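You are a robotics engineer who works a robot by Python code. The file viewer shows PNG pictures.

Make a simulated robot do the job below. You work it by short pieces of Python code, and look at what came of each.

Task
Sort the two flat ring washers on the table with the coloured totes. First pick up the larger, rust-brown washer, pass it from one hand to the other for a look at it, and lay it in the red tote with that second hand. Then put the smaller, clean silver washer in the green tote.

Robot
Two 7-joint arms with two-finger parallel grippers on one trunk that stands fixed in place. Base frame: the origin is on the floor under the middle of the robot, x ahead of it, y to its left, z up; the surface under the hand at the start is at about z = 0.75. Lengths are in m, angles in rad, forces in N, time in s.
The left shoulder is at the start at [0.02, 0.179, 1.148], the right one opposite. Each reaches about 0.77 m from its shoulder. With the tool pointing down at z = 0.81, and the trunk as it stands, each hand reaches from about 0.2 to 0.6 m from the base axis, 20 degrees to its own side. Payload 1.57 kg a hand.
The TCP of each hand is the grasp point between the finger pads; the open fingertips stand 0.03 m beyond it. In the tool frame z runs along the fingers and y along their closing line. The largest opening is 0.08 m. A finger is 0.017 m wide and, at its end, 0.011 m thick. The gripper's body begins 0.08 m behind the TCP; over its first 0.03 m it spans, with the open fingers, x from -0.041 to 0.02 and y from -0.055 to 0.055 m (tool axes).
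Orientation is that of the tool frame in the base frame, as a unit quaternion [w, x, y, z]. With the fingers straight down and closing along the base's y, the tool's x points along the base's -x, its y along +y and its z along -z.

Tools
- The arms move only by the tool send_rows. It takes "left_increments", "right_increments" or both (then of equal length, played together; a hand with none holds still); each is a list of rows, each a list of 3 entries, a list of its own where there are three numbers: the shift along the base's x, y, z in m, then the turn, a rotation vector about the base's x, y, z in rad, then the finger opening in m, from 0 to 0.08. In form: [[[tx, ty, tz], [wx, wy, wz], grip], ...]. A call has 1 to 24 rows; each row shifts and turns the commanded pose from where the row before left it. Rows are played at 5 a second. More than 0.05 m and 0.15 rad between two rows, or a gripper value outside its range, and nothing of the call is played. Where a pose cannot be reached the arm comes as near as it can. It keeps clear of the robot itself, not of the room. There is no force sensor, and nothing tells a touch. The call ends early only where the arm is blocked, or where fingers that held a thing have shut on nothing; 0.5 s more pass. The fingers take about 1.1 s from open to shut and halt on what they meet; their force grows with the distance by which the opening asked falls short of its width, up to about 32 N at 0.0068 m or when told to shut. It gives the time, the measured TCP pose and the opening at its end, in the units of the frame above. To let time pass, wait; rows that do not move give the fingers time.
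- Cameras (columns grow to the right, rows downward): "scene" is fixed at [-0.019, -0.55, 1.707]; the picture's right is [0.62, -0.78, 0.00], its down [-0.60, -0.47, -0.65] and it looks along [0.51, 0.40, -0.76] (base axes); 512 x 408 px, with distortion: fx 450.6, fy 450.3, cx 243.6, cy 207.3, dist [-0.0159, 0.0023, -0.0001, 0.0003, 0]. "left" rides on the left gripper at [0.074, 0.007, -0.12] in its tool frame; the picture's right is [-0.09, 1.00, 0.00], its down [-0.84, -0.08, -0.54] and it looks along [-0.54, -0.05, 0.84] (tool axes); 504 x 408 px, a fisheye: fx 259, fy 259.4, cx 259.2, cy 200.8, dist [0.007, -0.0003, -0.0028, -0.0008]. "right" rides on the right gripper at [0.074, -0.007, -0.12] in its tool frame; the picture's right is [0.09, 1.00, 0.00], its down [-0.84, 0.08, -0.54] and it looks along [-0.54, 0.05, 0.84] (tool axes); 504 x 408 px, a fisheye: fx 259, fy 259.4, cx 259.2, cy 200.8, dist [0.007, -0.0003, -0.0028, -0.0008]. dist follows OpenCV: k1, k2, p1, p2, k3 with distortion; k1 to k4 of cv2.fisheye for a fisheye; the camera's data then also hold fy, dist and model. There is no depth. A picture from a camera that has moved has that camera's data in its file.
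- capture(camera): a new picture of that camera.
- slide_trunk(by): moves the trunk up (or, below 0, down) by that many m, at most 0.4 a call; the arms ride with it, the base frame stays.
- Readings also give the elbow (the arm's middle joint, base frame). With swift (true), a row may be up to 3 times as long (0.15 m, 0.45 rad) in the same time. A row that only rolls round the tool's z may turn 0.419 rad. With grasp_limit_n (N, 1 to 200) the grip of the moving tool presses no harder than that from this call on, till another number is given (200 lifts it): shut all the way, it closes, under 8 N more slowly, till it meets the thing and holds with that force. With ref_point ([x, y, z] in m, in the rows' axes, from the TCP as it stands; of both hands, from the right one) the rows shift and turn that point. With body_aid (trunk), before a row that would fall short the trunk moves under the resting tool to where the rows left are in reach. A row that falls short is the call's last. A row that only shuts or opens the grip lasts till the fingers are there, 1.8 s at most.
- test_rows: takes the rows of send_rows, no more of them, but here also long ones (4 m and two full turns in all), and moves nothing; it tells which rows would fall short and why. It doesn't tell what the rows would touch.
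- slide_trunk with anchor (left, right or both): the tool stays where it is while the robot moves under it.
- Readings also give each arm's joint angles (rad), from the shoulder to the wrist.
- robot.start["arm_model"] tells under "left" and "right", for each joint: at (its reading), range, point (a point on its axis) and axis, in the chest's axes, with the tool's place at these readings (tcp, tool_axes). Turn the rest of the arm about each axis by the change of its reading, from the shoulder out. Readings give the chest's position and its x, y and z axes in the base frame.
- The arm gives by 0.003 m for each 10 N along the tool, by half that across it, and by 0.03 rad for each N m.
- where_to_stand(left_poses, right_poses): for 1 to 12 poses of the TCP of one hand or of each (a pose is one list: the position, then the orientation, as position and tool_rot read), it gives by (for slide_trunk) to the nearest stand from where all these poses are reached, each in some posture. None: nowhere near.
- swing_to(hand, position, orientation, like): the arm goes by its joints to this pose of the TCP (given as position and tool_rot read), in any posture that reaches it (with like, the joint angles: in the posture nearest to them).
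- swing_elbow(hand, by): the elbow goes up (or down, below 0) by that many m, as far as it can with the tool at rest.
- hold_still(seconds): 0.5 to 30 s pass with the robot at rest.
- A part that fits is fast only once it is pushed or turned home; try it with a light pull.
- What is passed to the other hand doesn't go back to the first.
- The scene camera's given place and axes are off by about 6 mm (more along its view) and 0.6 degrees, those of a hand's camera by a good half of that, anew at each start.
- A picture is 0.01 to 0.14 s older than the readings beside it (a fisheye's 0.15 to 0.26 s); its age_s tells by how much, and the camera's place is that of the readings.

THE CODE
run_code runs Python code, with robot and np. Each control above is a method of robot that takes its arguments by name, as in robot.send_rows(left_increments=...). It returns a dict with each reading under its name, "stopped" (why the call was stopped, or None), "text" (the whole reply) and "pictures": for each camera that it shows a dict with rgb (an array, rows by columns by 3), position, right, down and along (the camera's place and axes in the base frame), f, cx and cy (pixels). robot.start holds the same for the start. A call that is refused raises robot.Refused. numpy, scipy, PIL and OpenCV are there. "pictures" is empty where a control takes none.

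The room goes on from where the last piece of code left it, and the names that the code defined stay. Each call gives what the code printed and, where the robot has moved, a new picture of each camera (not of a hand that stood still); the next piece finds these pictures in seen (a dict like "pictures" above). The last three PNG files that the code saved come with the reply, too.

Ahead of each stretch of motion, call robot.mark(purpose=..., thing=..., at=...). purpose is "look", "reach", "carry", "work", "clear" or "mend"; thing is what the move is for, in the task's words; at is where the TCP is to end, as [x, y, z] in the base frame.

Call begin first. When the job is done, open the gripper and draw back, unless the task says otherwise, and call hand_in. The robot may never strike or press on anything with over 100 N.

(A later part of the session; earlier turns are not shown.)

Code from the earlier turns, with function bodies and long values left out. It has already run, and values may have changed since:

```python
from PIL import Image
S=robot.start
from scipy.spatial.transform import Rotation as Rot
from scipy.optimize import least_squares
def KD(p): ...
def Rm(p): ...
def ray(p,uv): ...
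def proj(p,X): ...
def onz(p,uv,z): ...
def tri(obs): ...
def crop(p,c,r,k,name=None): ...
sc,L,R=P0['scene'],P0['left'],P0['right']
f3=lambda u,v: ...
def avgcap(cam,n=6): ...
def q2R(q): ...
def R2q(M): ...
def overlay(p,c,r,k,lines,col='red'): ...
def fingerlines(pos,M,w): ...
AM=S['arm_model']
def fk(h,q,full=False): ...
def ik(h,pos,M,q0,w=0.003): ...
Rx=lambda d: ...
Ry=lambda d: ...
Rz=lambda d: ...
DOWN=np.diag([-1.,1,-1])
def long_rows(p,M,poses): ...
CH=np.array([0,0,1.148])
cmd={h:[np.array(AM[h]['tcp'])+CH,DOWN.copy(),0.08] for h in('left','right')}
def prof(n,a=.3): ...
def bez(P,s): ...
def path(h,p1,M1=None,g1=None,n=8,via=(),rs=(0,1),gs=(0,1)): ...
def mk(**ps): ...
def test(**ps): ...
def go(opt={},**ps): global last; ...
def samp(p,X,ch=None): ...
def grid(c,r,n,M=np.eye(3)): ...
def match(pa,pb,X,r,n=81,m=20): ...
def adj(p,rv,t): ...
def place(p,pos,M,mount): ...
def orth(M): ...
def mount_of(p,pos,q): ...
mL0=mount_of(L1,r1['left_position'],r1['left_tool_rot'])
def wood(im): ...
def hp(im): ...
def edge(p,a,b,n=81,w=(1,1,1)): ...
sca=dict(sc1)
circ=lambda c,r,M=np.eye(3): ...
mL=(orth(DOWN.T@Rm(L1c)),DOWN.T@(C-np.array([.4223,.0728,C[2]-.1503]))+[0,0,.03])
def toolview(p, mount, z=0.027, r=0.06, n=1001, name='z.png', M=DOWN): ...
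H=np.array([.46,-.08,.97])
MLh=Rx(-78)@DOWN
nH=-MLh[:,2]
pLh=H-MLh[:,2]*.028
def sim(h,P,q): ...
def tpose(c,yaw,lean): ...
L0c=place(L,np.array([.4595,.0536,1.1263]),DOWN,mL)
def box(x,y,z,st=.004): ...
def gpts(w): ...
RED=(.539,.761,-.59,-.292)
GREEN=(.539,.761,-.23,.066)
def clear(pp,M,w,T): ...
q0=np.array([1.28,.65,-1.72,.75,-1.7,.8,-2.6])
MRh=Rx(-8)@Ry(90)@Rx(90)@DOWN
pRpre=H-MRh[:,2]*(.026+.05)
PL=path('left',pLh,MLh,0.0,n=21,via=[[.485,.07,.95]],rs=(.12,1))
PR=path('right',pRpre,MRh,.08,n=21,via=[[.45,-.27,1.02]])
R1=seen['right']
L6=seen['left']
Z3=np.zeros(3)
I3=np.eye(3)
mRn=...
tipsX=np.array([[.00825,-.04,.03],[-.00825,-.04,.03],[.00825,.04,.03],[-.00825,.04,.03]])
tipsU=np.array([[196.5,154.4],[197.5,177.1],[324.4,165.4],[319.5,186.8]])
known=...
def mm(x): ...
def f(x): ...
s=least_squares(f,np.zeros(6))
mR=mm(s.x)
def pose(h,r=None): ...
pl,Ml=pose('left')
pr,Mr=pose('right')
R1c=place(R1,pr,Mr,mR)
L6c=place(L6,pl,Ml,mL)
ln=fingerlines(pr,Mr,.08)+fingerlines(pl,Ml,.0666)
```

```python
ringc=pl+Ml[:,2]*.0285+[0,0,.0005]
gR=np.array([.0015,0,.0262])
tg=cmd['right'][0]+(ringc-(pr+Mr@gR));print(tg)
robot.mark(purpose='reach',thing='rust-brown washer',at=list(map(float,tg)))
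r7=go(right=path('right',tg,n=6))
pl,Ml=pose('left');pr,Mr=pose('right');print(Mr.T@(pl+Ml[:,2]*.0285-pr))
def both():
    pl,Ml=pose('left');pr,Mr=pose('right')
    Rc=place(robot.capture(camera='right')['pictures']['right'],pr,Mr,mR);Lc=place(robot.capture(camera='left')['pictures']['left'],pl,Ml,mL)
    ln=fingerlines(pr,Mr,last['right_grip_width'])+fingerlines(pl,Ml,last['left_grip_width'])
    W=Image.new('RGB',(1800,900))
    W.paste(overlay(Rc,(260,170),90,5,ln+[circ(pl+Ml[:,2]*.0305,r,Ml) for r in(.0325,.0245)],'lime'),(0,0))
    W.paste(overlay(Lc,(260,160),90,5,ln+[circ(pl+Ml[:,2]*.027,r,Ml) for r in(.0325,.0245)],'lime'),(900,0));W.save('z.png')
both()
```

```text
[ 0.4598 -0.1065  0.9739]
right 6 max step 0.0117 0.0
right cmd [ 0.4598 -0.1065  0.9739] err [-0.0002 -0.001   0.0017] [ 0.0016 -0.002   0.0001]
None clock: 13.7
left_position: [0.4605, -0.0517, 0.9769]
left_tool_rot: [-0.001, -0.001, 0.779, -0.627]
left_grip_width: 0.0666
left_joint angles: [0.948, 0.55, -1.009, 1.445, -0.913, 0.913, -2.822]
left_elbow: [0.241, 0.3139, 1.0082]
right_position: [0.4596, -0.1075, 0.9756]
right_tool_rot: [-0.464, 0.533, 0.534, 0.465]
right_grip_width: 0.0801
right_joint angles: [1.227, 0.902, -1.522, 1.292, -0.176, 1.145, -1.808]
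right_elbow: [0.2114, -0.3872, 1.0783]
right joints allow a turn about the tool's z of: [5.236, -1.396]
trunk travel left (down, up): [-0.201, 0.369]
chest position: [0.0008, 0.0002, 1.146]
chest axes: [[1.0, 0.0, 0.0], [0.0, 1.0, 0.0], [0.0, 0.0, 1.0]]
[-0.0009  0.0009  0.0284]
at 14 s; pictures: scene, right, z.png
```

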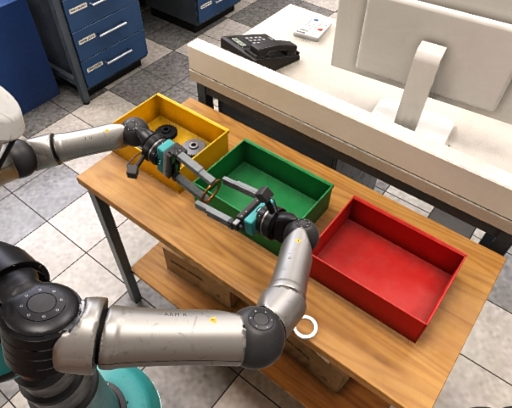

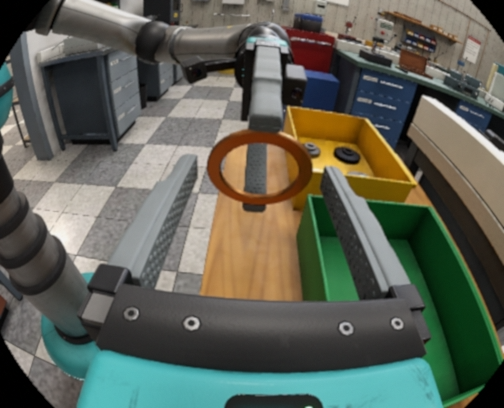

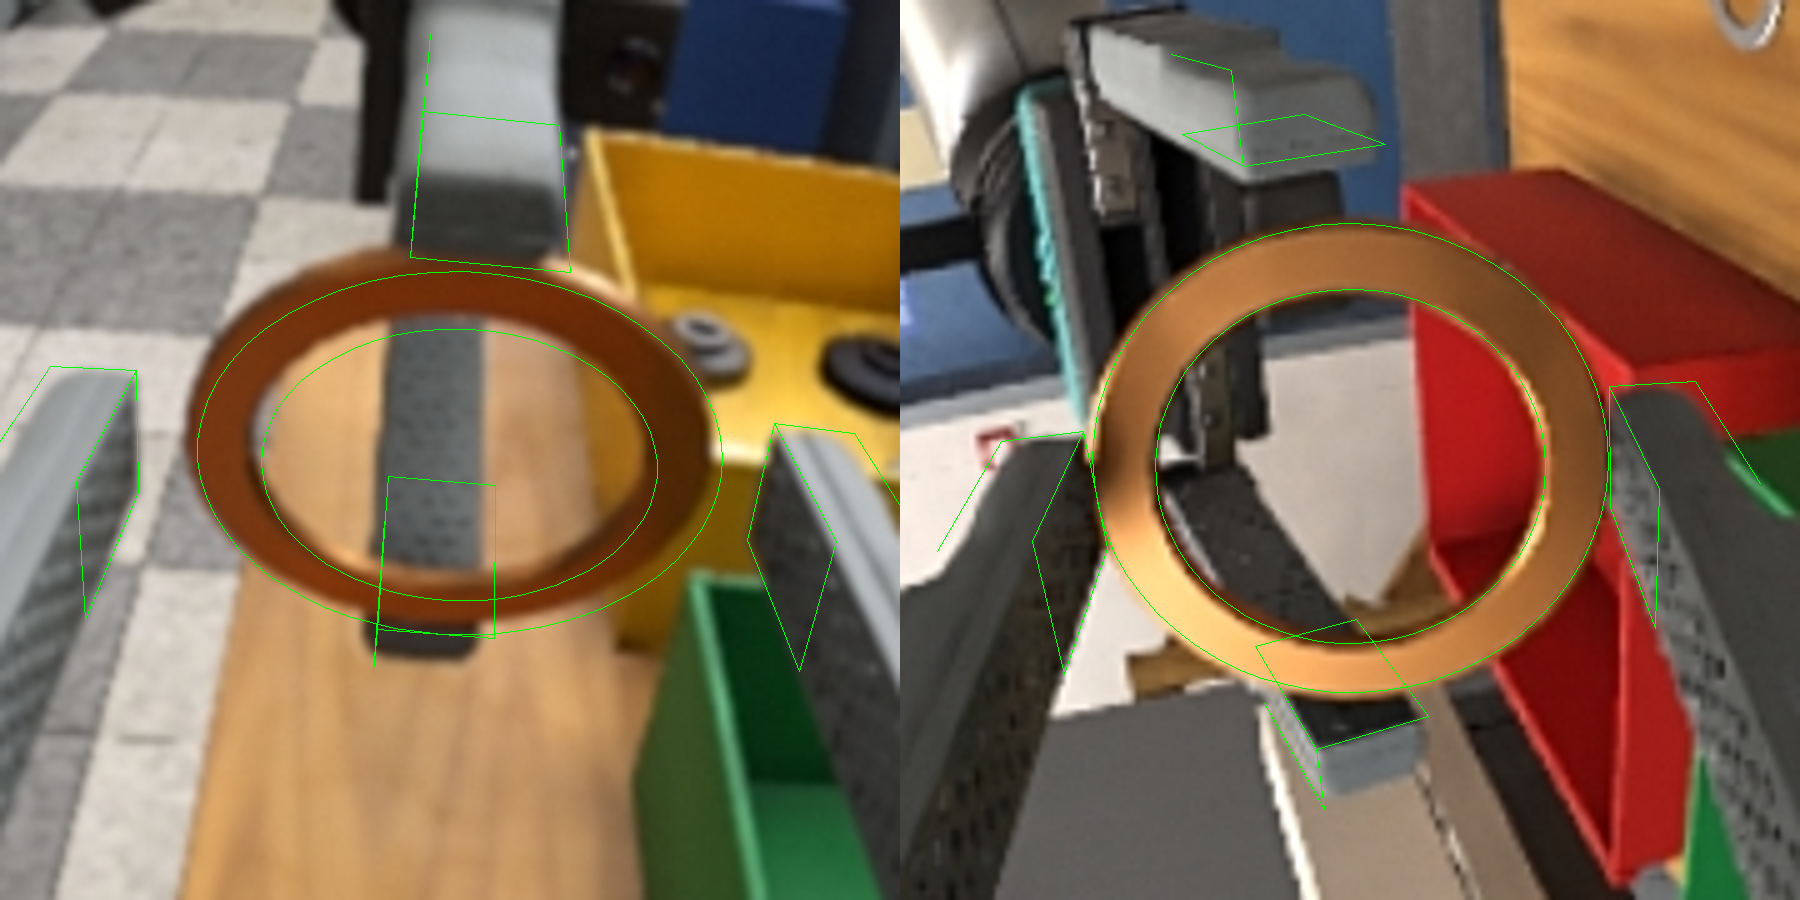

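```python
tg=cmd['right'][0]+MRh@np.array([-.0015,-.0005,.005])
robot.mark(purpose='reach',thing='rust-brown washer',at=list(map(float,tg)))
r8=go({'grasp_limit_n':18},right=[(tg,MRh,.08),(tg,MRh,0.0)])
pl,Ml=pose('left');pr,Mr=pose('right');print(Mr.T@(pl+Ml[:,2]*.0285-pr))
both()
```

```text
right 2 max step 0.0052 0.0
right cmd [ 0.4593 -0.1017  0.9717] err [ 0.0012  0.0006 -0.0002] [ 0.0016 -0.0023 -0.0038]
None clock: 15.1
left_position: [0.4603, -0.0518, 0.9769]
left_tool_rot: [-0.001, 0.0, 0.779, -0.627]
left_grip_width: 0.0666
left_joint angles: [0.948, 0.55, -1.009, 1.445, -0.911, 0.915, -2.822]
left_elbow: [0.241, 0.3139, 1.0082]
right_position: [0.4605, -0.1011, 0.9715]
right_tool_rot: [-0.463, 0.534, 0.533, 0.466]
right_grip_width: 0.0657
right_joint angles: [1.22, 0.895, -1.52, 1.3, -0.178, 1.127, -1.812]
right_elbow: [0.2055, -0.3885, 1.0794]
right joints allow a turn about the tool's z of: [5.236, -1.396]
trunk travel left (down, up): [-0.201, 0.369]
chest position: [0.0008, 0.0002, 1.146]
chest axes: [[1.0, 0.0, 0.0], [0.0, 1.0, 0.0], [0.0, 0.0, 1.0]]
[ 0.0023 -0.0003  0.0213]
at 15 s; pictures: scene, right, z.png
```

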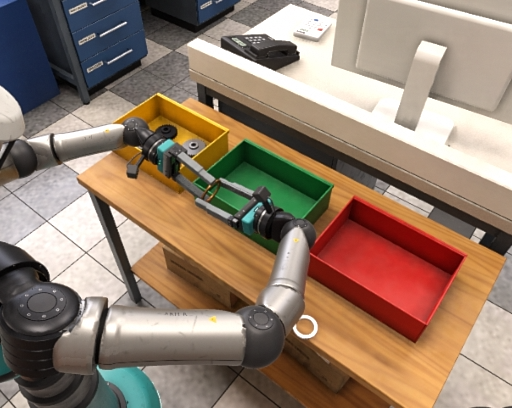

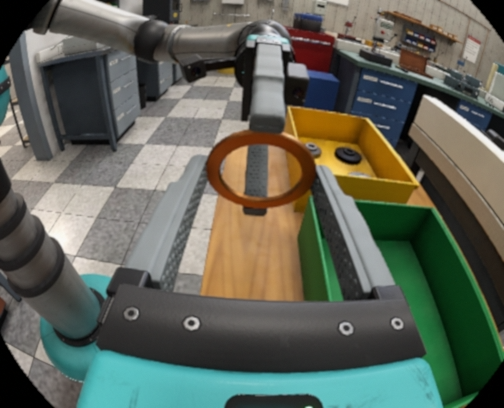

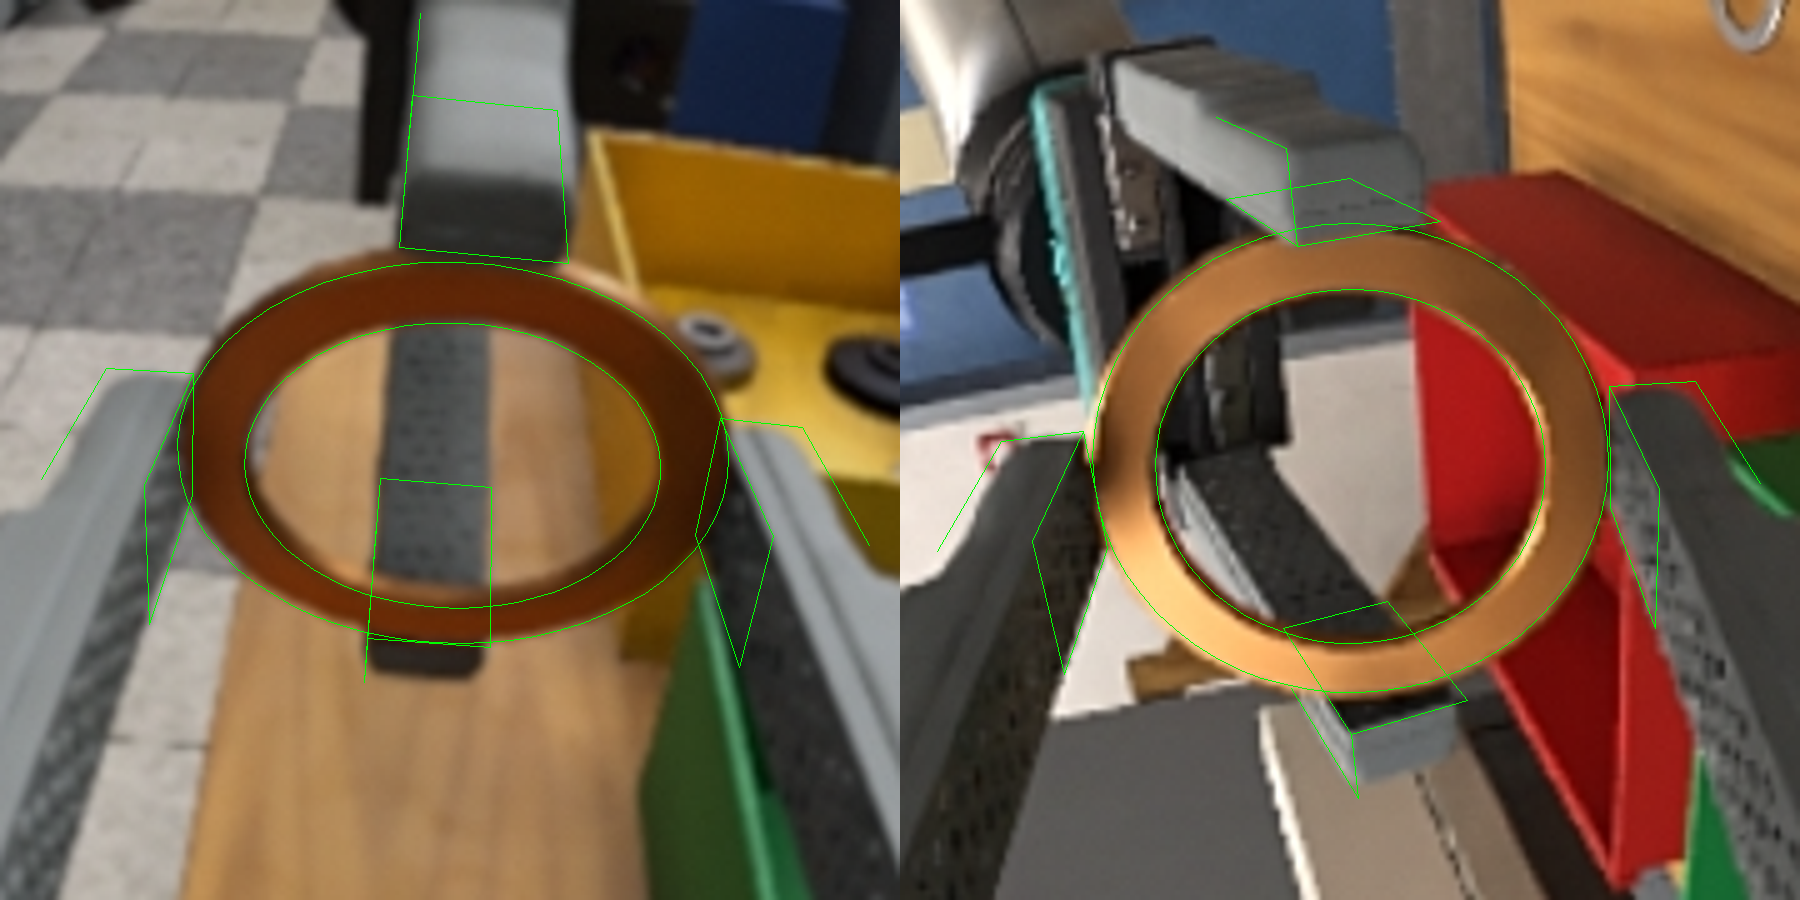

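```python
park=[.43,.13,1.11]
robot.mark(purpose='clear',thing='rust-brown washer',at=park)
p0=cmd['left'][0];cmd['left'][2]=.08
PL=[(p0,MLh,.08)]+path('left',park,Rx(-55)@DOWN,.08,n=10,via=[p0+nH*.12],rs=(.2,1))
test(left=PL)
r9=go(left=PL)
```

```text
left 11 max step 0.0337 0.072
every row is in reach
left 11 max step 0.0337 0.072
left cmd [0.43 0.13 1.11] err [-0.0012  0.0017 -0.0008] [0.0013 0.0018 0.0035]
None clock: 18.4
left_position: [0.4288, 0.1317, 1.1092]
left_tool_rot: [0.0, -0.002, 0.887, -0.461]
left_grip_width: 0.0802
left_joint angles: [1.342, 0.969, -0.951, 1.578, -0.92, 1.426, -2.478]
left_elbow: [0.2034, 0.4072, 1.1238]
right_position: [0.4604, -0.1012, 0.9714]
right_tool_rot: [-0.463, 0.534, 0.533, 0.466]
right_grip_width: 0.0656
right_joint angles: [1.216, 0.895, -1.52, 1.299, -0.178, 1.127, -1.815]
right_elbow: [0.213, -0.3885, 1.0801]
left joints allow a turn about the tool's z of: [0.524, -6.109]
trunk travel left (down, up): [-0.201, 0.369]
chest position: [0.0005, 0.0007, 1.1475]
chest axes: [[1.0, 0.0, -0.0002], [0.0, 1.0, 0.0], [0.0002, 0.0, 1.0]]
at 18 s; pictures: scene, left
```

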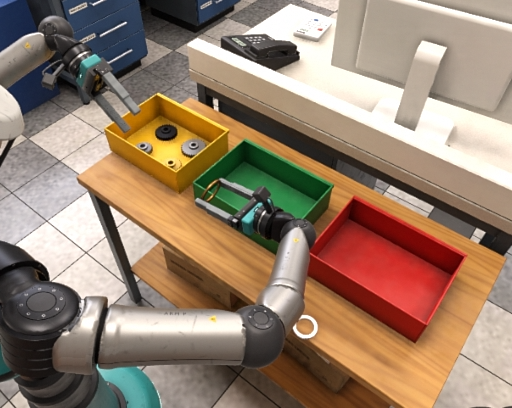

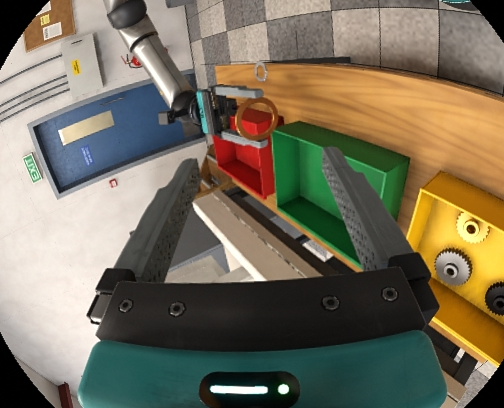

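```python
R9=robot.capture(camera='right')['pictures']['right'];Rt=place(R9,Z3,I3,mR)
def ringedges(p,c,M,r,sel,dr=.003,w=(1,-1,-1),n=48):
    U=[]
    for a in np.linspace(0,2*np.pi,n,endpoint=False):
        if not sel(a):continue
        d=M@np.array([np.cos(a),np.sin(a),0]);U.append(proj(p,edge(p,c+d*(r-dr),c+d*(r+dr),w=w))[0])
    return np.array(U)
def radial(p,U,c,M):
    d=ray(p,U);n=M[:,2];X=p['position']+d*(((c-p['position'])@n)/(d@n))[:,None];return np.linalg.norm(X-c,axis=1)
c0=np.array([.0015,0,.0225])
Uo=ringedges(Rt,c0,Ry(20),.0327,lambda a:np.cos(a)<-.45,w=(0,1,1));Ui=ringedges(Rt,c0,Ry(20),.0247,lambda a:np.cos(a)>.1,w=(0,1,1))
s=least_squares(lambda x:np.r_[radial(Rt,Uo,x[:3],Ry(x[3]))-.0327-x[4],radial(Rt,Ui,x[:3],Ry(x[3]))-.0247+x[4]]*1e3,[*c0,20,0],loss='soft_l1',f_scale=.2,x_scale=[.001,.001,.001,1,.001]);print(s.x,s.fun.std())
overlay(Rt,(260,170),70,8,[circ(s.x[:3],r,Ry(s.x[3])) for r in(.0327,.0247)],'lime').save('z.png')
Mred=Rz(-15)@Ry(-20)@DOWN;gR=np.array([.002,0,.024])
pred=np.array([.61,-.385,.775])-Mred@gR;print(clear(pred-[0,0,.014],Mred,.078,RED))
PR=path('right',pred+[0,0,.14],Mred,0.0,n=21,via=[[.54,-.26,1.0]])
test(right=PR);sim('right',PR[::3]+PR[-1:],np.array(last['right_joint angles']))
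crop(seen['scene'],(380,265),90,7,'s.png')
```

```text
[ 0.0012 -0.0001  0.0213 20.2138  0.0002] 0.11496413460281342
0.011937669371259637
right 21 max step 0.0219 0.142
right hand would fall short: row 11, 12 (row 11: the arm is stretched; short by 0.009 m and 0.052 rad; another posture of the arm reaches the last pose; with body_aid the robot looks for a place from which the rows are in reach)
[ 0.46   -0.1033  0.972 ] [ 1.22  0.89 -1.52  1.28 -0.19  1.14 -1.81] 0.0 [ 0.21 -0.39  1.08]
[ 0.4718 -0.1263  0.9756] [ 1.32  0.85 -1.56  1.15 -0.3   1.28 -1.83] 0.0 [ 0.23 -0.38  1.1 ]
[ 0.4976 -0.1767  0.9801] [ 1.49  0.72 -1.64  0.82 -0.52  1.54 -2.  ] 0.0 [ 0.26 -0.35  1.13]
[ 0.5276 -0.2352  0.9791] [ 1.59  0.47 -1.79  0.28 -0.73  1.77 -2.41] 0.0 [ 0.29 -0.29  1.15]
[ 0.5574 -0.2932  0.9703] [ 1.64  0.42 -1.9   0.2  -0.93  1.64 -2.73] 0.015 [ 0.3  -0.27  1.16]
[ 0.5853 -0.3473  0.9541] [ 1.69  0.53 -1.99  0.45 -1.11  1.34 -2.86] 0.0 [ 0.28 -0.3   1.17]
[ 0.6009 -0.3777  0.941 ] [ 1.71  0.62 -2.05  0.65 -1.24  1.11 -2.87] 0.0 [ 0.27 -0.33  1.17]
[ 0.6039 -0.3834  0.9382] [ 1.71  0.64 -2.06  0.68 -1.27  1.07 -2.87] 0.0 [ 0.27 -0.33  1.17]
at 18 s; pictures: scene, z.png, s.png
```

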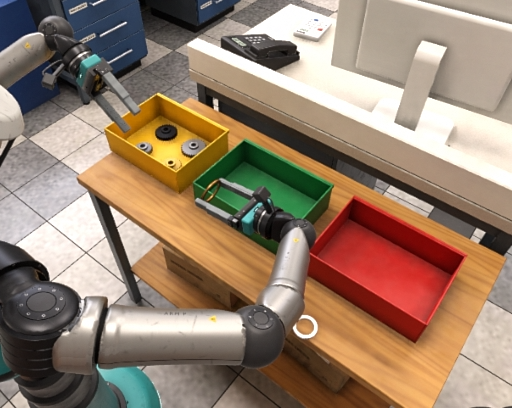

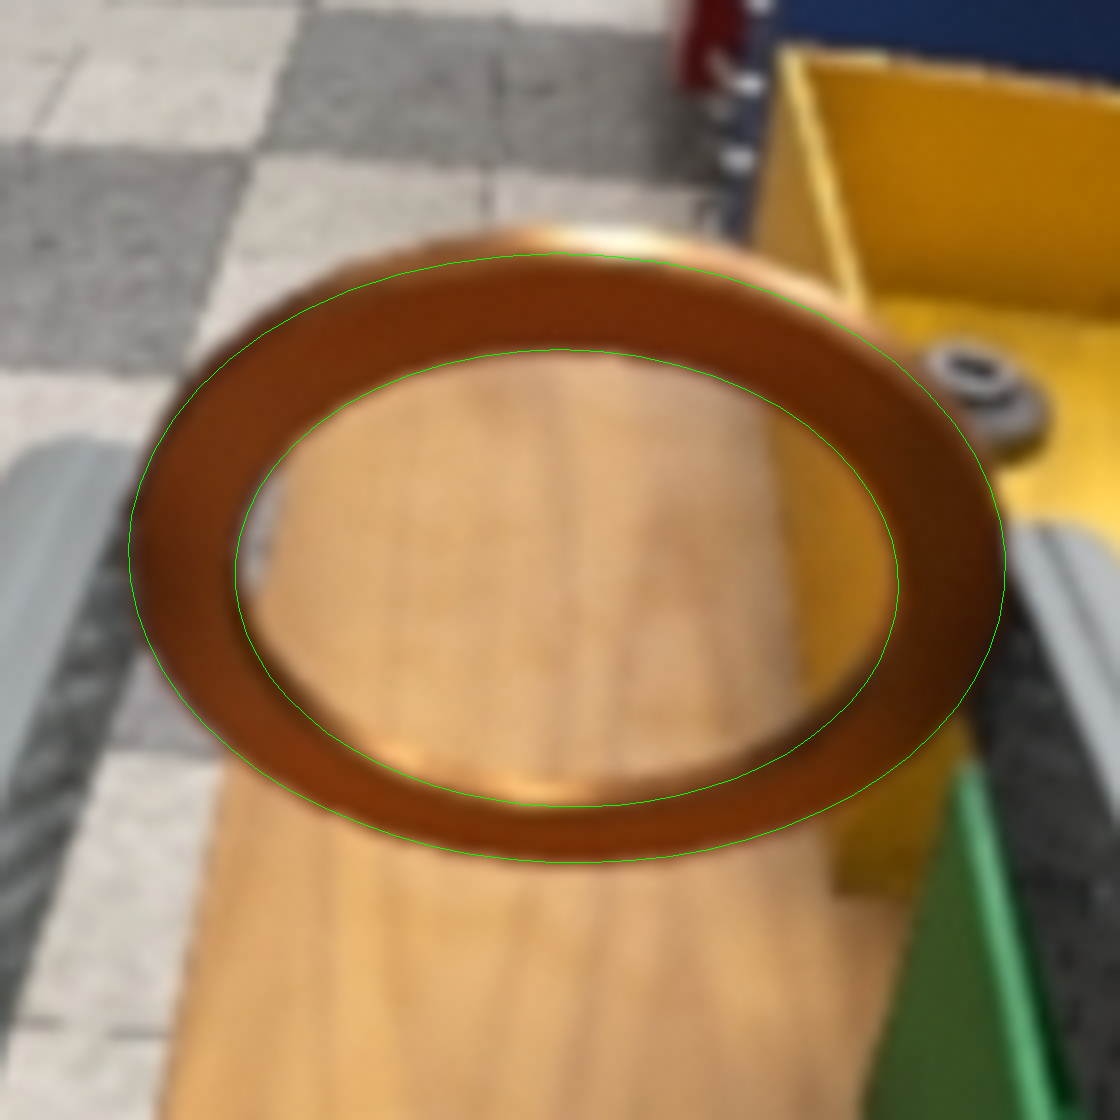

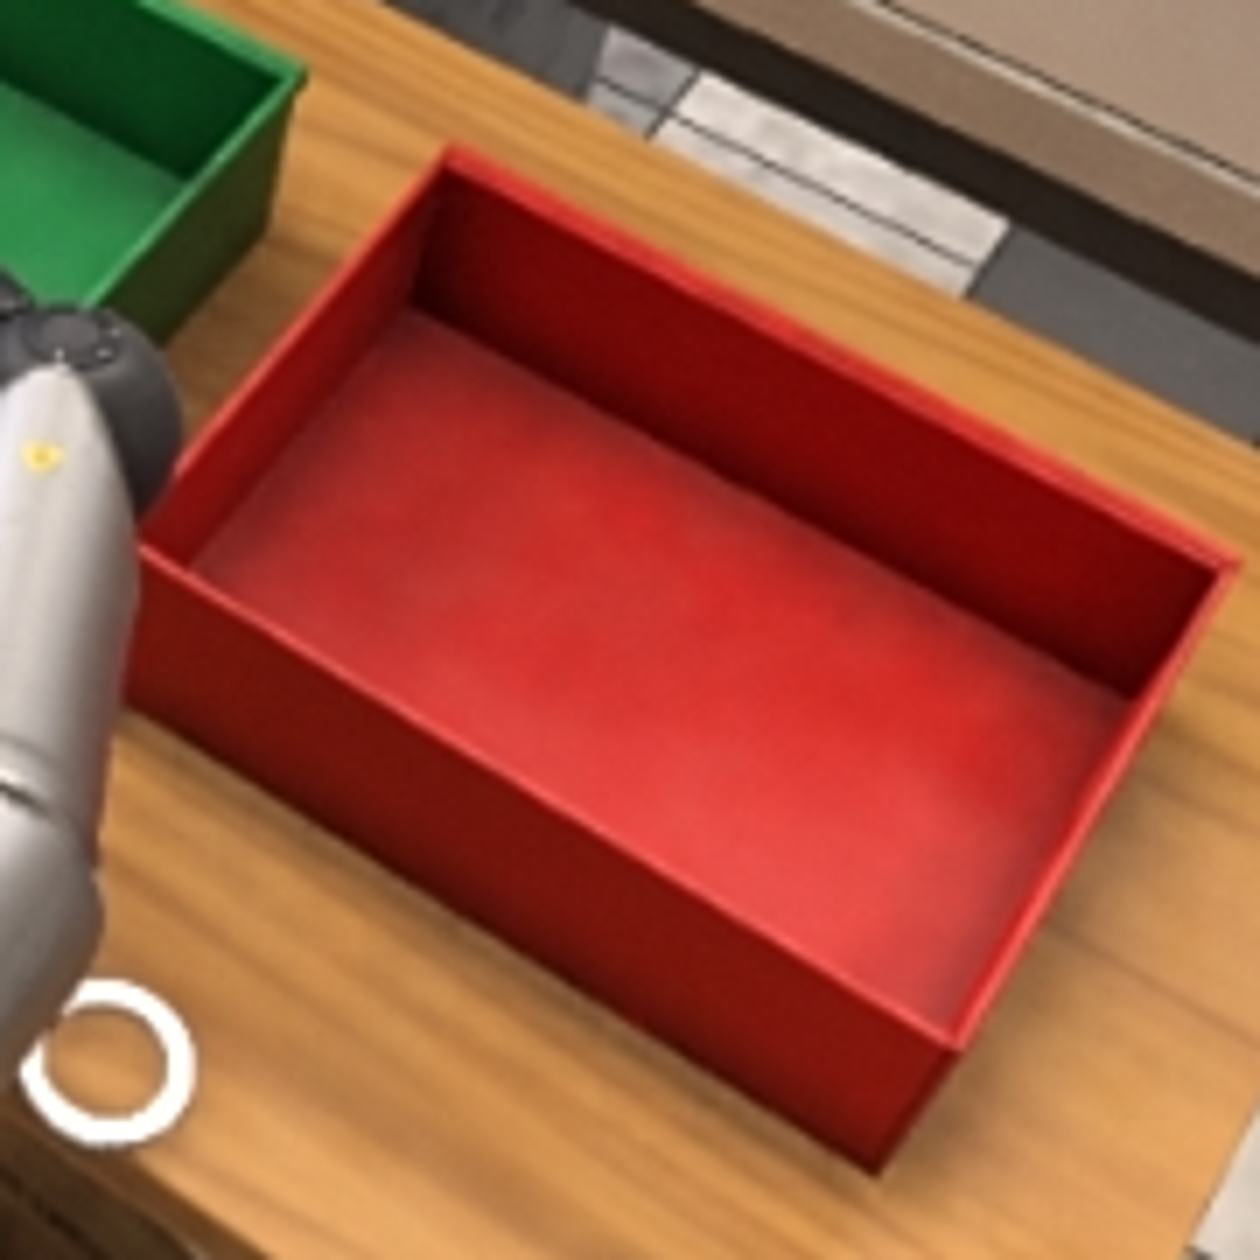

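```python
ks=[([.4336,.0762,.7535],f3(498,678)),([.5395,-.292,.835],f3(931,762)),([.5395,-.59,.835],f3(1281,976)),([.5395,-.59,.75],f3(1245,1028)),([.5395,.0662,.835],f3(581,547)),([.5395,.0662,.75],f3(586,611)),([.5395,-.292,.75],f3(911,817)),([.4207,.114,.7925],(149.85,211.25))]
s=least_squares(lambda x:np.r_[np.concatenate([proj(adj(sc,x[:3],x[3:]),X)[0]-u for X,u in ks])/.5,x[:3]/.01,x[3:]/.007],np.zeros(6));scx=s.x;print(s.x,s.fun)
scc=adj(sc,scx[:3],scx[3:]);f7=lambda u,v:(290+(u+.5)/7-.5,175+(v+.5)/7-.5)
def vert(p,top,bot):
    X=onz(p,top,.835);s=least_squares(lambda z:proj(p,[X[0],X[1],z[0]])[0]-bot,[.75]);return X,s.x,s.fun
print(vert(scc,f7(450,168),f7(412,305)),vert(scc,f3(735,427),f3(738,485)),vert(L0c,f3(832,717),f3(826,650)))
print('silver',onz(scc,f3(915,980),.7535),onz(place(R,np.array(AM['right']['tcp'])+CH,DOWN,mR),f3(737,228),.7535),onz(L0c,f3(213,325),.7535))
Mred=Rz(-16)@Ry(-20)@DOWN;corner=np.array([.0085,0,.03])
pred=np.array([.608,-.383,.770])-Mred@corner;print(pred,clear(pred-[0,0,.016],Mred,.076,RED))
PR=path('right',pred+[0,0,.13],Mred,0.0,n=21,via=[[.45,-.25,.97]])
test(right=PR);sim('right',PR[::3]+PR[-1:],np.array(last['right_joint angles']))
```

```text
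[-0.014   0.0002 -0.0083 -0.0092  0.0175  0.0024] [ 0.856  -2.024  -5.3637 -2.3636  1.6712  1.4252  0.9678  0.1754 -0.3839
  1.7531  0.8413  0.6707 -0.2072 -0.4165  1.2508  0.6066 -1.3967  0.0188
 -0.8339 -1.3094  2.5022  0.3424]
(array([ 0.756 , -0.2957,  0.835 ]), array([0.7546]), array([-0.4417, -0.1335])) (array([0.7516, 0.058 , 0.835 ]), array([0.7578]), array([-1.3363, -0.0226])) (array([0.7533, 0.0618, 0.835 ]), array([0.7553]), array([ 0.2848, -0.0223]))
silver [ 0.4177 -0.3746  0.7535] [ 0.4201 -0.3779  0.7535] [ 0.4203 -0.3728  0.7535]
[ 0.6058 -0.3824  0.8011] 0.0135041908191391
right 21 max step 0.0225 0.142
every row is in reach
[ 0.4592 -0.1035  0.9717] [ 1.22  0.89 -1.52  1.29 -0.19  1.14 -1.81] 0.0 [ 0.21 -0.39  1.08]
[ 0.459  -0.1303  0.971 ] [ 1.3   0.9  -1.56  1.22 -0.3   1.25 -1.84] 0.0 [ 0.22 -0.39  1.09]
[ 0.4681 -0.1877  0.9675] [ 1.45  0.87 -1.62  1.04 -0.54  1.46 -1.97] 0.0 [ 0.23 -0.38  1.12]
[ 0.4933 -0.2499  0.9601] [ 1.58  0.78 -1.72  0.83 -0.8   1.58 -2.25] 0.0 [ 0.25 -0.36  1.15]
[ 0.5304 -0.3056  0.9503] [ 1.65  0.69 -1.81  0.68 -1.04  1.51 -2.54] 0.0 [ 0.26 -0.34  1.16]
[ 0.5733 -0.3528  0.9393] [ 1.67  0.65 -1.89  0.65 -1.24  1.3  -2.75] 0.0 [ 0.27 -0.33  1.16]
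[ 0.6005 -0.3778  0.9324] [ 1.66  0.64 -1.94  0.65 -1.35  1.13 -2.84] 0.0 [ 0.27 -0.33  1.16]
[ 0.6058 -0.3824  0.9311] [ 1.65  0.64 -1.94  0.65 -1.37  1.09 -2.85] 0.0 [ 0.27 -0.33  1.16]
at 18 s; pictures: scene
```

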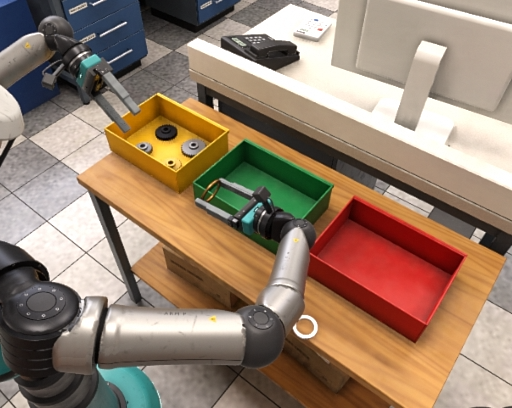

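```python
robot.mark(purpose='carry',thing='rust-brown washer',at=list(map(float,pred-[0,0,.015])))
r10=go(right=PR)
pr,Mr=pose('right');R10=place(robot.capture(camera='right')['pictures']['right'],pr,Mr,mR)
def rect(T,z):
    x0,x1,y0,y1=T;c=np.array([[x0,y0,z],[x1,y0,z],[x1,y1,z],[x0,y1,z],[x0,y0,z]]);return np.vstack([np.linspace(a,b,20) for a,b in zip(c,c[1:])])
overlay(R10,(252,190),190,3,[rect(RED,.835),rect(GREEN,.835),circ([.61,-.383,.755],.033),circ([.42,-.376,.7535],.027)],'yellow').save('z.png')
```

```text
right 21 max step 0.0225 0.142
right cmd [ 0.6058 -0.3824  0.9311] err [-0.0011  0.0014  0.0001] [ 0.0042 -0.0007  0.0008]
None clock: 23.0
left_position: [0.4289, 0.1316, 1.109]
left_tool_rot: [-0.001, -0.001, 0.887, -0.461]
left_grip_width: 0.0802
left_joint angles: [1.342, 0.969, -0.951, 1.578, -0.92, 1.426, -2.478]
left_elbow: [0.2034, 0.4072, 1.1238]
right_position: [0.6047, -0.381, 0.9312]
right_tool_rot: [0.172, 0.137, 0.975, -0.022]
right_grip_width: 0.0656
right_joint angles: [1.628, 0.646, -1.862, 0.66, -1.435, 1.117, -2.841]
right_elbow: [0.2703, -0.3336, 1.1545]
right joints allow a turn about the tool's z of: [5.934, -0.175]
trunk travel left (down, up): [-0.201, 0.369]
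chest position: [0.0005, 0.0008, 1.147]
chest axes: [[1.0, 0.0, -0.0002], [0.0, 1.0, -0.0001], [0.0002, 0.0001, 1.0]]
at 23 s; pictures: scene, right, z.png
```

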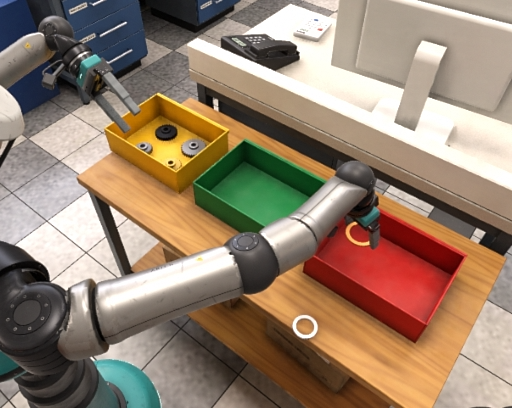

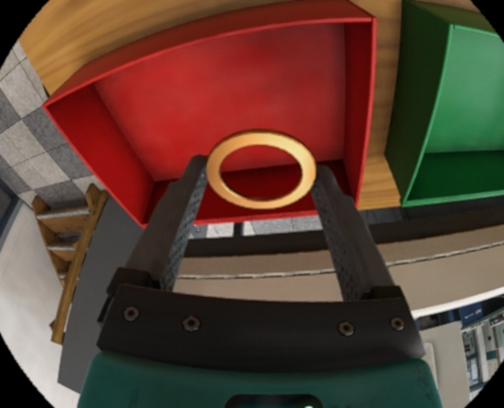

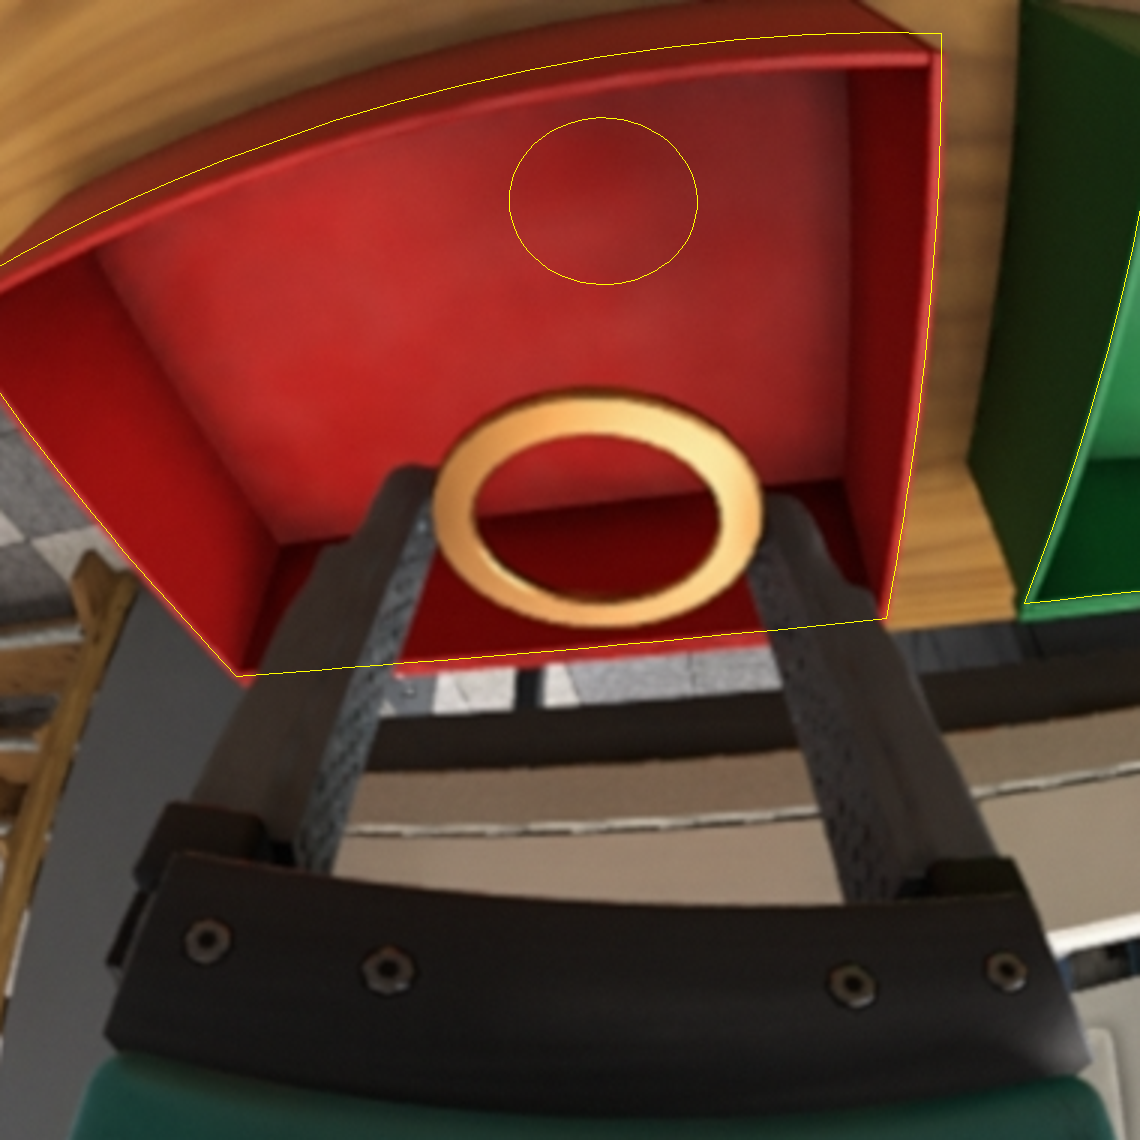

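```python
R0c=place(R,np.array(AM['right']['tcp'])+CH,DOWN,mR)
print(tri([(R10,(374.5,16.5)),(R0c,f3(857,454)),(L0c,f3(280,493))]))
print(tri([(R10,(42.5,104)),(R0c,f3(389,426)),(L0c,f3(49,546))]))
print(tri([(R10,(343,159.5)),(R0c,f3(797,658)),(scc,f7(412,305))]))
print(tri([(R10,(154.5,181.5)),(L0c,f3(188,686))]))
for z in(.835,.84):print(onz(R10,(262,27),z),onz(R10,(262,30.5),z))
print(onz(R10,(195,20),.75),onz(R10,(86,64),.75))
X=gpts(.076)@Mr.T+pr-[0,0,.146];m=X[:,2]<.85;print(X[m][X[m,0].argmin()]);m=(X[:,0]<.553)&(X[:,0]>.535);print(X[m][X[m,2].argmin()])
```

```text
(array([ 0.5411, -0.2925,  0.8326]), [array([-0.9, -3.6]), array([0.1, 0.1]), array([0.3, 1.2])])
(array([ 0.5415, -0.5909,  0.8327]), [array([ 0. , -2.5]), array([-0.3,  0.6]), array([-0. ,  0.5])])
(array([ 0.7237, -0.3065,  0.793 ]), [array([-1.7,  1.6]), array([ 1. , -0.4]), array([-0.1,  0.3])])
(array([ 0.7444, -0.5764,  0.7663]), [array([ 0.1, -0.5]), array([-0.1,  0.2])])
[ 0.545  -0.3706  0.835 ] [ 0.5475 -0.3711  0.835 ]
[ 0.5437 -0.3703  0.84  ] [ 0.5462 -0.3708  0.84  ]
[ 0.5429 -0.4385  0.75  ] [ 0.5436 -0.585   0.75  ]
[ 0.5512 -0.4305  0.8482]
[ 0.5526 -0.4309  0.8441]
at 23 s; pictures: none, as the robot has not moved
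```

```python
last=robot.slide_trunk(by=-.13);print(last['stopped'],last['text'])
for h in cmd:cmd[h][0]=cmd[h][0]-[0,0,.13]
CH=CH-[0,0,.13]
pr,Mr=pose('right');print(pr-cmd['right'][0],pr+Mr@corner)
R11=place(robot.capture(camera='right')['pictures']['right'],pr,Mr,mR)
overlay(R11,(252,204),252,2,[rect(RED,.835),rect(GREEN,.835),rect((.544,.756,-.586,-.296),.754)],'yellow').save('z.png')
```

```text
None clock: 25.1
left_position: [0.4289, 0.1315, 0.9794]
left_tool_rot: [0.0, -0.002, 0.887, -0.461]
left_grip_width: 0.0802
left_joint angles: [1.36, 0.976, -0.981, 1.578, -0.906, 1.414, -2.489]
left_elbow: [0.2016, 0.4073, 0.9971]
right_position: [0.6049, -0.3813, 0.8012]
right_tool_rot: [0.172, 0.137, 0.975, -0.022]
right_grip_width: 0.0656
right_joint angles: [1.656, 0.642, -1.951, 0.663, -1.363, 1.091, -2.847]
right_elbow: [0.2676, -0.3352, 1.0275]
trunk travel left (down, up): [-0.071, 0.499]
chest position: [-0.0002, 0.0, 1.0183]
chest axes: [[1.0, 0.0, 0.0001], [0.0, 1.0, 0.0], [-0.0001, 0.0, 1.0]]
[-0.0009  0.0011  0.0001] [ 0.6071 -0.3818  0.7701]
at 25 s; pictures: scene, right, left, z.png
```

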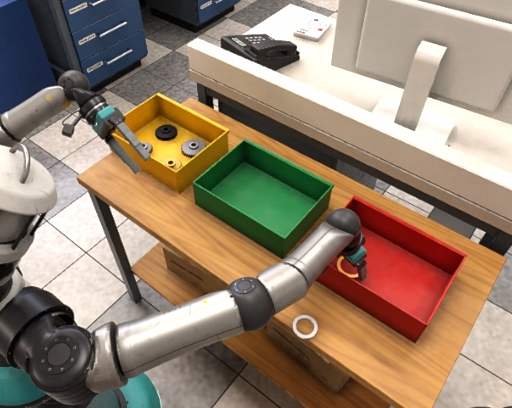

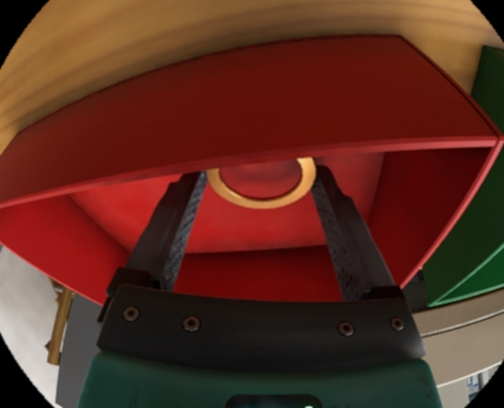

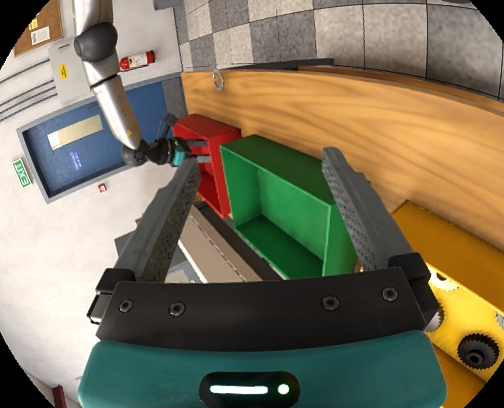

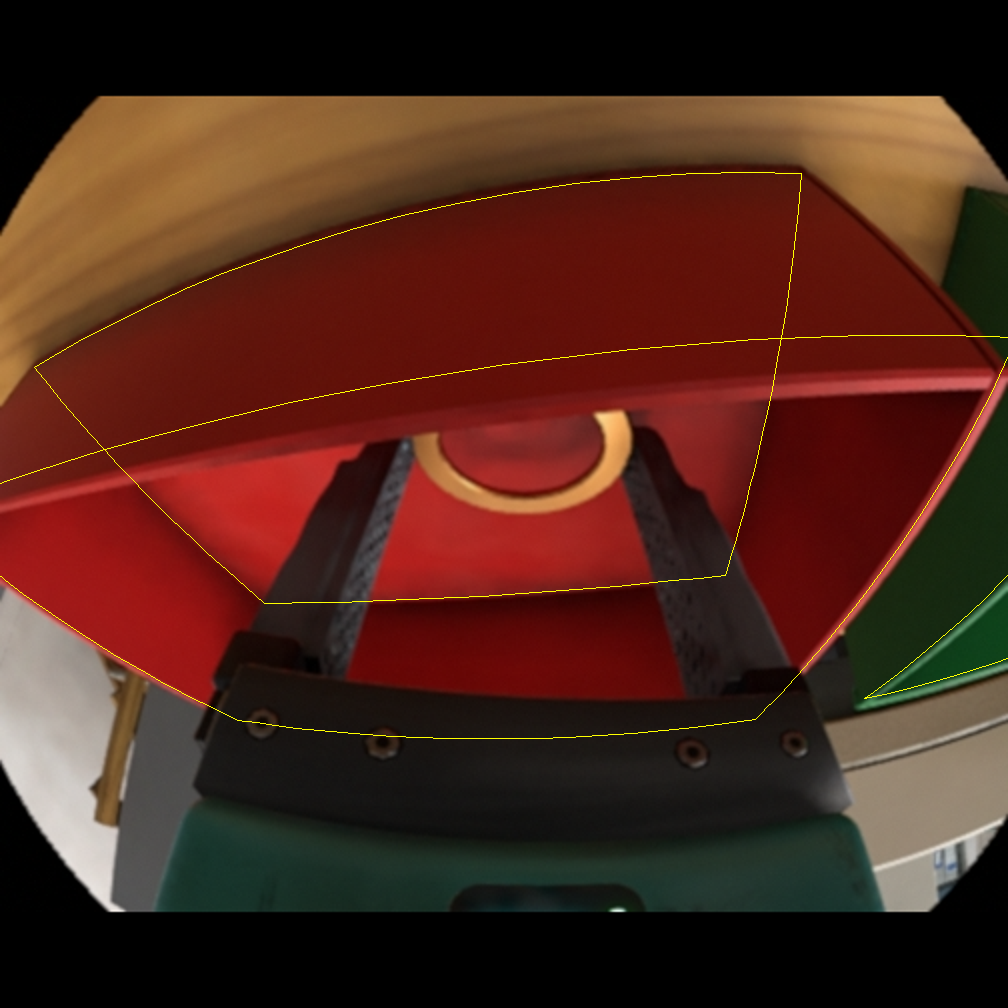

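```python
tg=cmd['right'][0]+[.005,0,-.0155]
P=path('right',tg,n=3);test(right=P)
robot.mark(purpose='carry',thing='rust-brown washer',at=list(map(float,tg)))
r12=go(right=P)
pr,Mr=pose('right');print(pr+Mr@corner)
# plan the silver washer meanwhile
for yaw in(-5,-10):
  for lean in(0,4,8,12):
    for x in(.585,.595):
        M=Rz(yaw)@Ry(-lean)@DOWN;pp=np.array([x,-.14,.757])-M[:,2]*.028;q,e=ik('right',pp,M,q0);q2,e2=ik('right',pp+[-.005,0,.11],M,q0)
        print(yaw,lean,x,round(clear(pp,M,.072,(.544,.761,-.23,.066)),4),q.round(2),round(e,4),q2[[3,6]].round(2),round(e2,4))
```

```text
right 3 max step 0.0077 0.0
every row is in reach
right 3 max step 0.0077 0.0
right cmd [ 0.6108 -0.3824  0.7856] err [-0.002   0.0007  0.0014] [0.0045 0.0012 0.0008]
None clock: 26.3
left_position: [0.4288, 0.1317, 0.979]
left_tool_rot: [0.0, -0.002, 0.887, -0.461]
left_grip_width: 0.0802
left_joint angles: [1.36, 0.976, -0.981, 1.578, -0.906, 1.414, -2.489]
left_elbow: [0.2019, 0.4073, 0.995]
right_position: [0.6088, -0.3817, 0.787]
right_tool_rot: [0.171, 0.137, 0.975, -0.022]
right_grip_width: 0.0656
right_joint angles: [1.607, 0.595, -1.934, 0.569, -1.346, 1.077, -2.892]
right_elbow: [0.2773, -0.3202, 1.0187]
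right joints allow a turn about the tool's z of: [5.934, 0.0]
trunk travel left (down, up): [-0.071, 0.499]
chest position: [-0.0002, 0.0001, 1.0182]
chest axes: [[1.0, 0.0, 0.0001], [0.0, 1.0, -0.0001], [-0.0001, 0.0001, 1.0]]
[ 0.6109 -0.3822  0.7559]
-5 0 0.585 0.0238 [ 1.53  0.03 -1.59  0.2  -1.56  1.52 -2.88] 0.0103 [ 0.2  -2.88] 0.0135
-5 0 0.595 0.0302 [ 1.53  0.03 -1.56  0.2  -1.6   1.51 -2.88] 0.0356 [ 0.2  -2.88] 0.0386
-5 4 0.585 0.0183 [ 1.56  0.22 -1.67  0.62 -1.53  1.44 -2.65] 0.0 [ 0.6  -2.67] 0.0
-5 4 0.595 0.0264 [ 1.54  0.11 -1.64  0.39 -1.54  1.45 -2.78] 0.0001 [ 0.33 -2.81] 0.0002
-5 8 0.585 0.0126 [ 1.57  0.32 -1.7   0.84 -1.56  1.36 -2.53] 0.0 [ 0.83 -2.55] 0.0
-5 8 0.595 0.0203 [ 1.56  0.26 -1.69  0.72 -1.56  1.37 -2.59] 0.0 [ 0.7  -2.61] 0.0
-5 12 0.585 0.007 [ 1.59  0.39 -1.72  1.   -1.62  1.3  -2.42] 0.0 [ 1.   -2.45] 0.0
-5 12 0.595 0.0146 [ 1.58  0.35 -1.71  0.91 -1.61  1.3  -2.48] 0.0 [ 0.9 -2.5] 0.0
-10 0 0.585 0.0193 [ 1.53  0.03 -1.59  0.2  -1.56  1.52 -2.79] 0.0103 [ 0.2  -2.79] 0.0135
-10 0 0.595 0.0284 [ 1.53  0.03 -1.56  0.2  -1.59  1.51 -2.79] 0.0356 [ 0.2  -2.79] 0.0386
-10 4 0.585 0.0138 [ 1.56  0.22 -1.67  0.62 -1.53  1.44 -2.57] 0.0 [ 0.59 -2.58] 0.0
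-10 4 0.595 0.0226 [ 1.54  0.1  -1.64  0.37 -1.54  1.45 -2.69] 0.0001 [ 0.32 -2.73] 0.0002
-10 8 0.585 0.0082 [ 1.58  0.31 -1.7   0.84 -1.57  1.37 -2.44] 0.0 [ 0.82 -2.46] 0.0
-10 8 0.595 0.0172 [ 1.56  0.26 -1.69  0.71 -1.57  1.37 -2.5 ] 0.0 [ 0.69 -2.53] 0.0
-10 12 0.585 0.0027 [ 1.59  0.38 -1.73  0.99 -1.63  1.31 -2.33] 0.0 [ 0.99 -2.36] 0.0
-10 12 0.595 0.0123 [ 1.58  0.34 -1.72  0.9  -1.62  1.31 -2.38] 0.0 [ 0.89 -2.41] 0.0
at 26 s; pictures: scene, right
```

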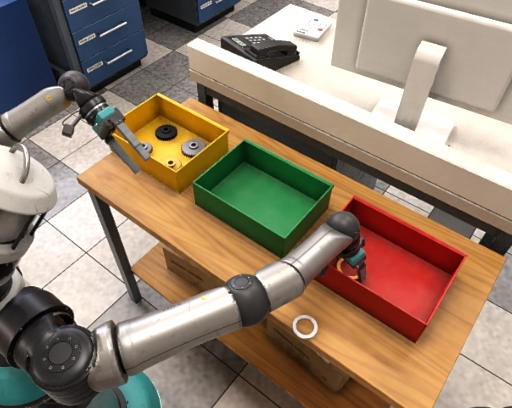

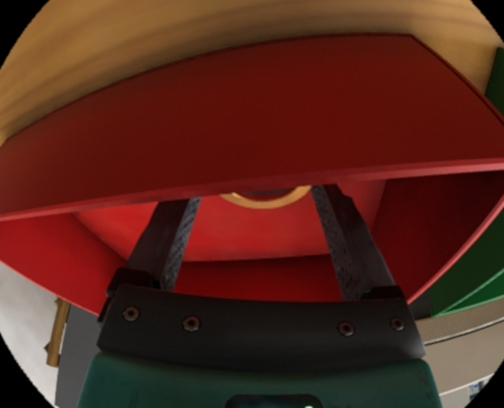

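```python
Ms=Rz(-12)@DOWN;ps=np.array([.421,-.376,.812])
g_=cmd['right'][2];cmd['right'][2]=.076
PS=[(cmd['right'][0],Mred,.076)]+path('right',ps,Ms,.076,n=16,via=[[.612,-.382,.97],[.425,-.376,.97]],rs=(.3,.9))
cmd['right'][2]=g_
test(right=PS)
for p,M,g in PS:print(p,round(min(clear(p,M,g,RED),clear(p,M,g,(.544,)+RED[1:])),3))
```

```text
right 17 max step 0.0317 0.053
every row is in reach
[ 0.6108 -0.3824  0.7856] 0.014
[ 0.6108 -0.3824  0.7889] 0.016
[ 0.6106 -0.3823  0.7988] 0.024
[ 0.6093 -0.3823  0.8153] 0.028
[ 0.6053 -0.3821  0.8381] 0.03
[ 0.5958 -0.3817  0.8663] 0.034
[ 0.5794 -0.3811  0.8933] 0.033
[ 0.556  -0.3803  0.9145] 0.047
[ 0.5266 -0.3793  0.9261] 0.059
[ 0.4951 -0.3783  0.9254] 0.064
[ 0.4664 -0.3774  0.9126] 0.068
[ 0.4441 -0.3767  0.8901] 0.077
[ 0.4304 -0.3763  0.8638] 0.089
[ 0.4241 -0.3761  0.8416] 0.095
[ 0.4218 -0.376   0.8252] 0.095
[ 0.4211 -0.376   0.8153] 0.089
[ 0.421 -0.376  0.812] 0.086
at 26 s; pictures: scene
```

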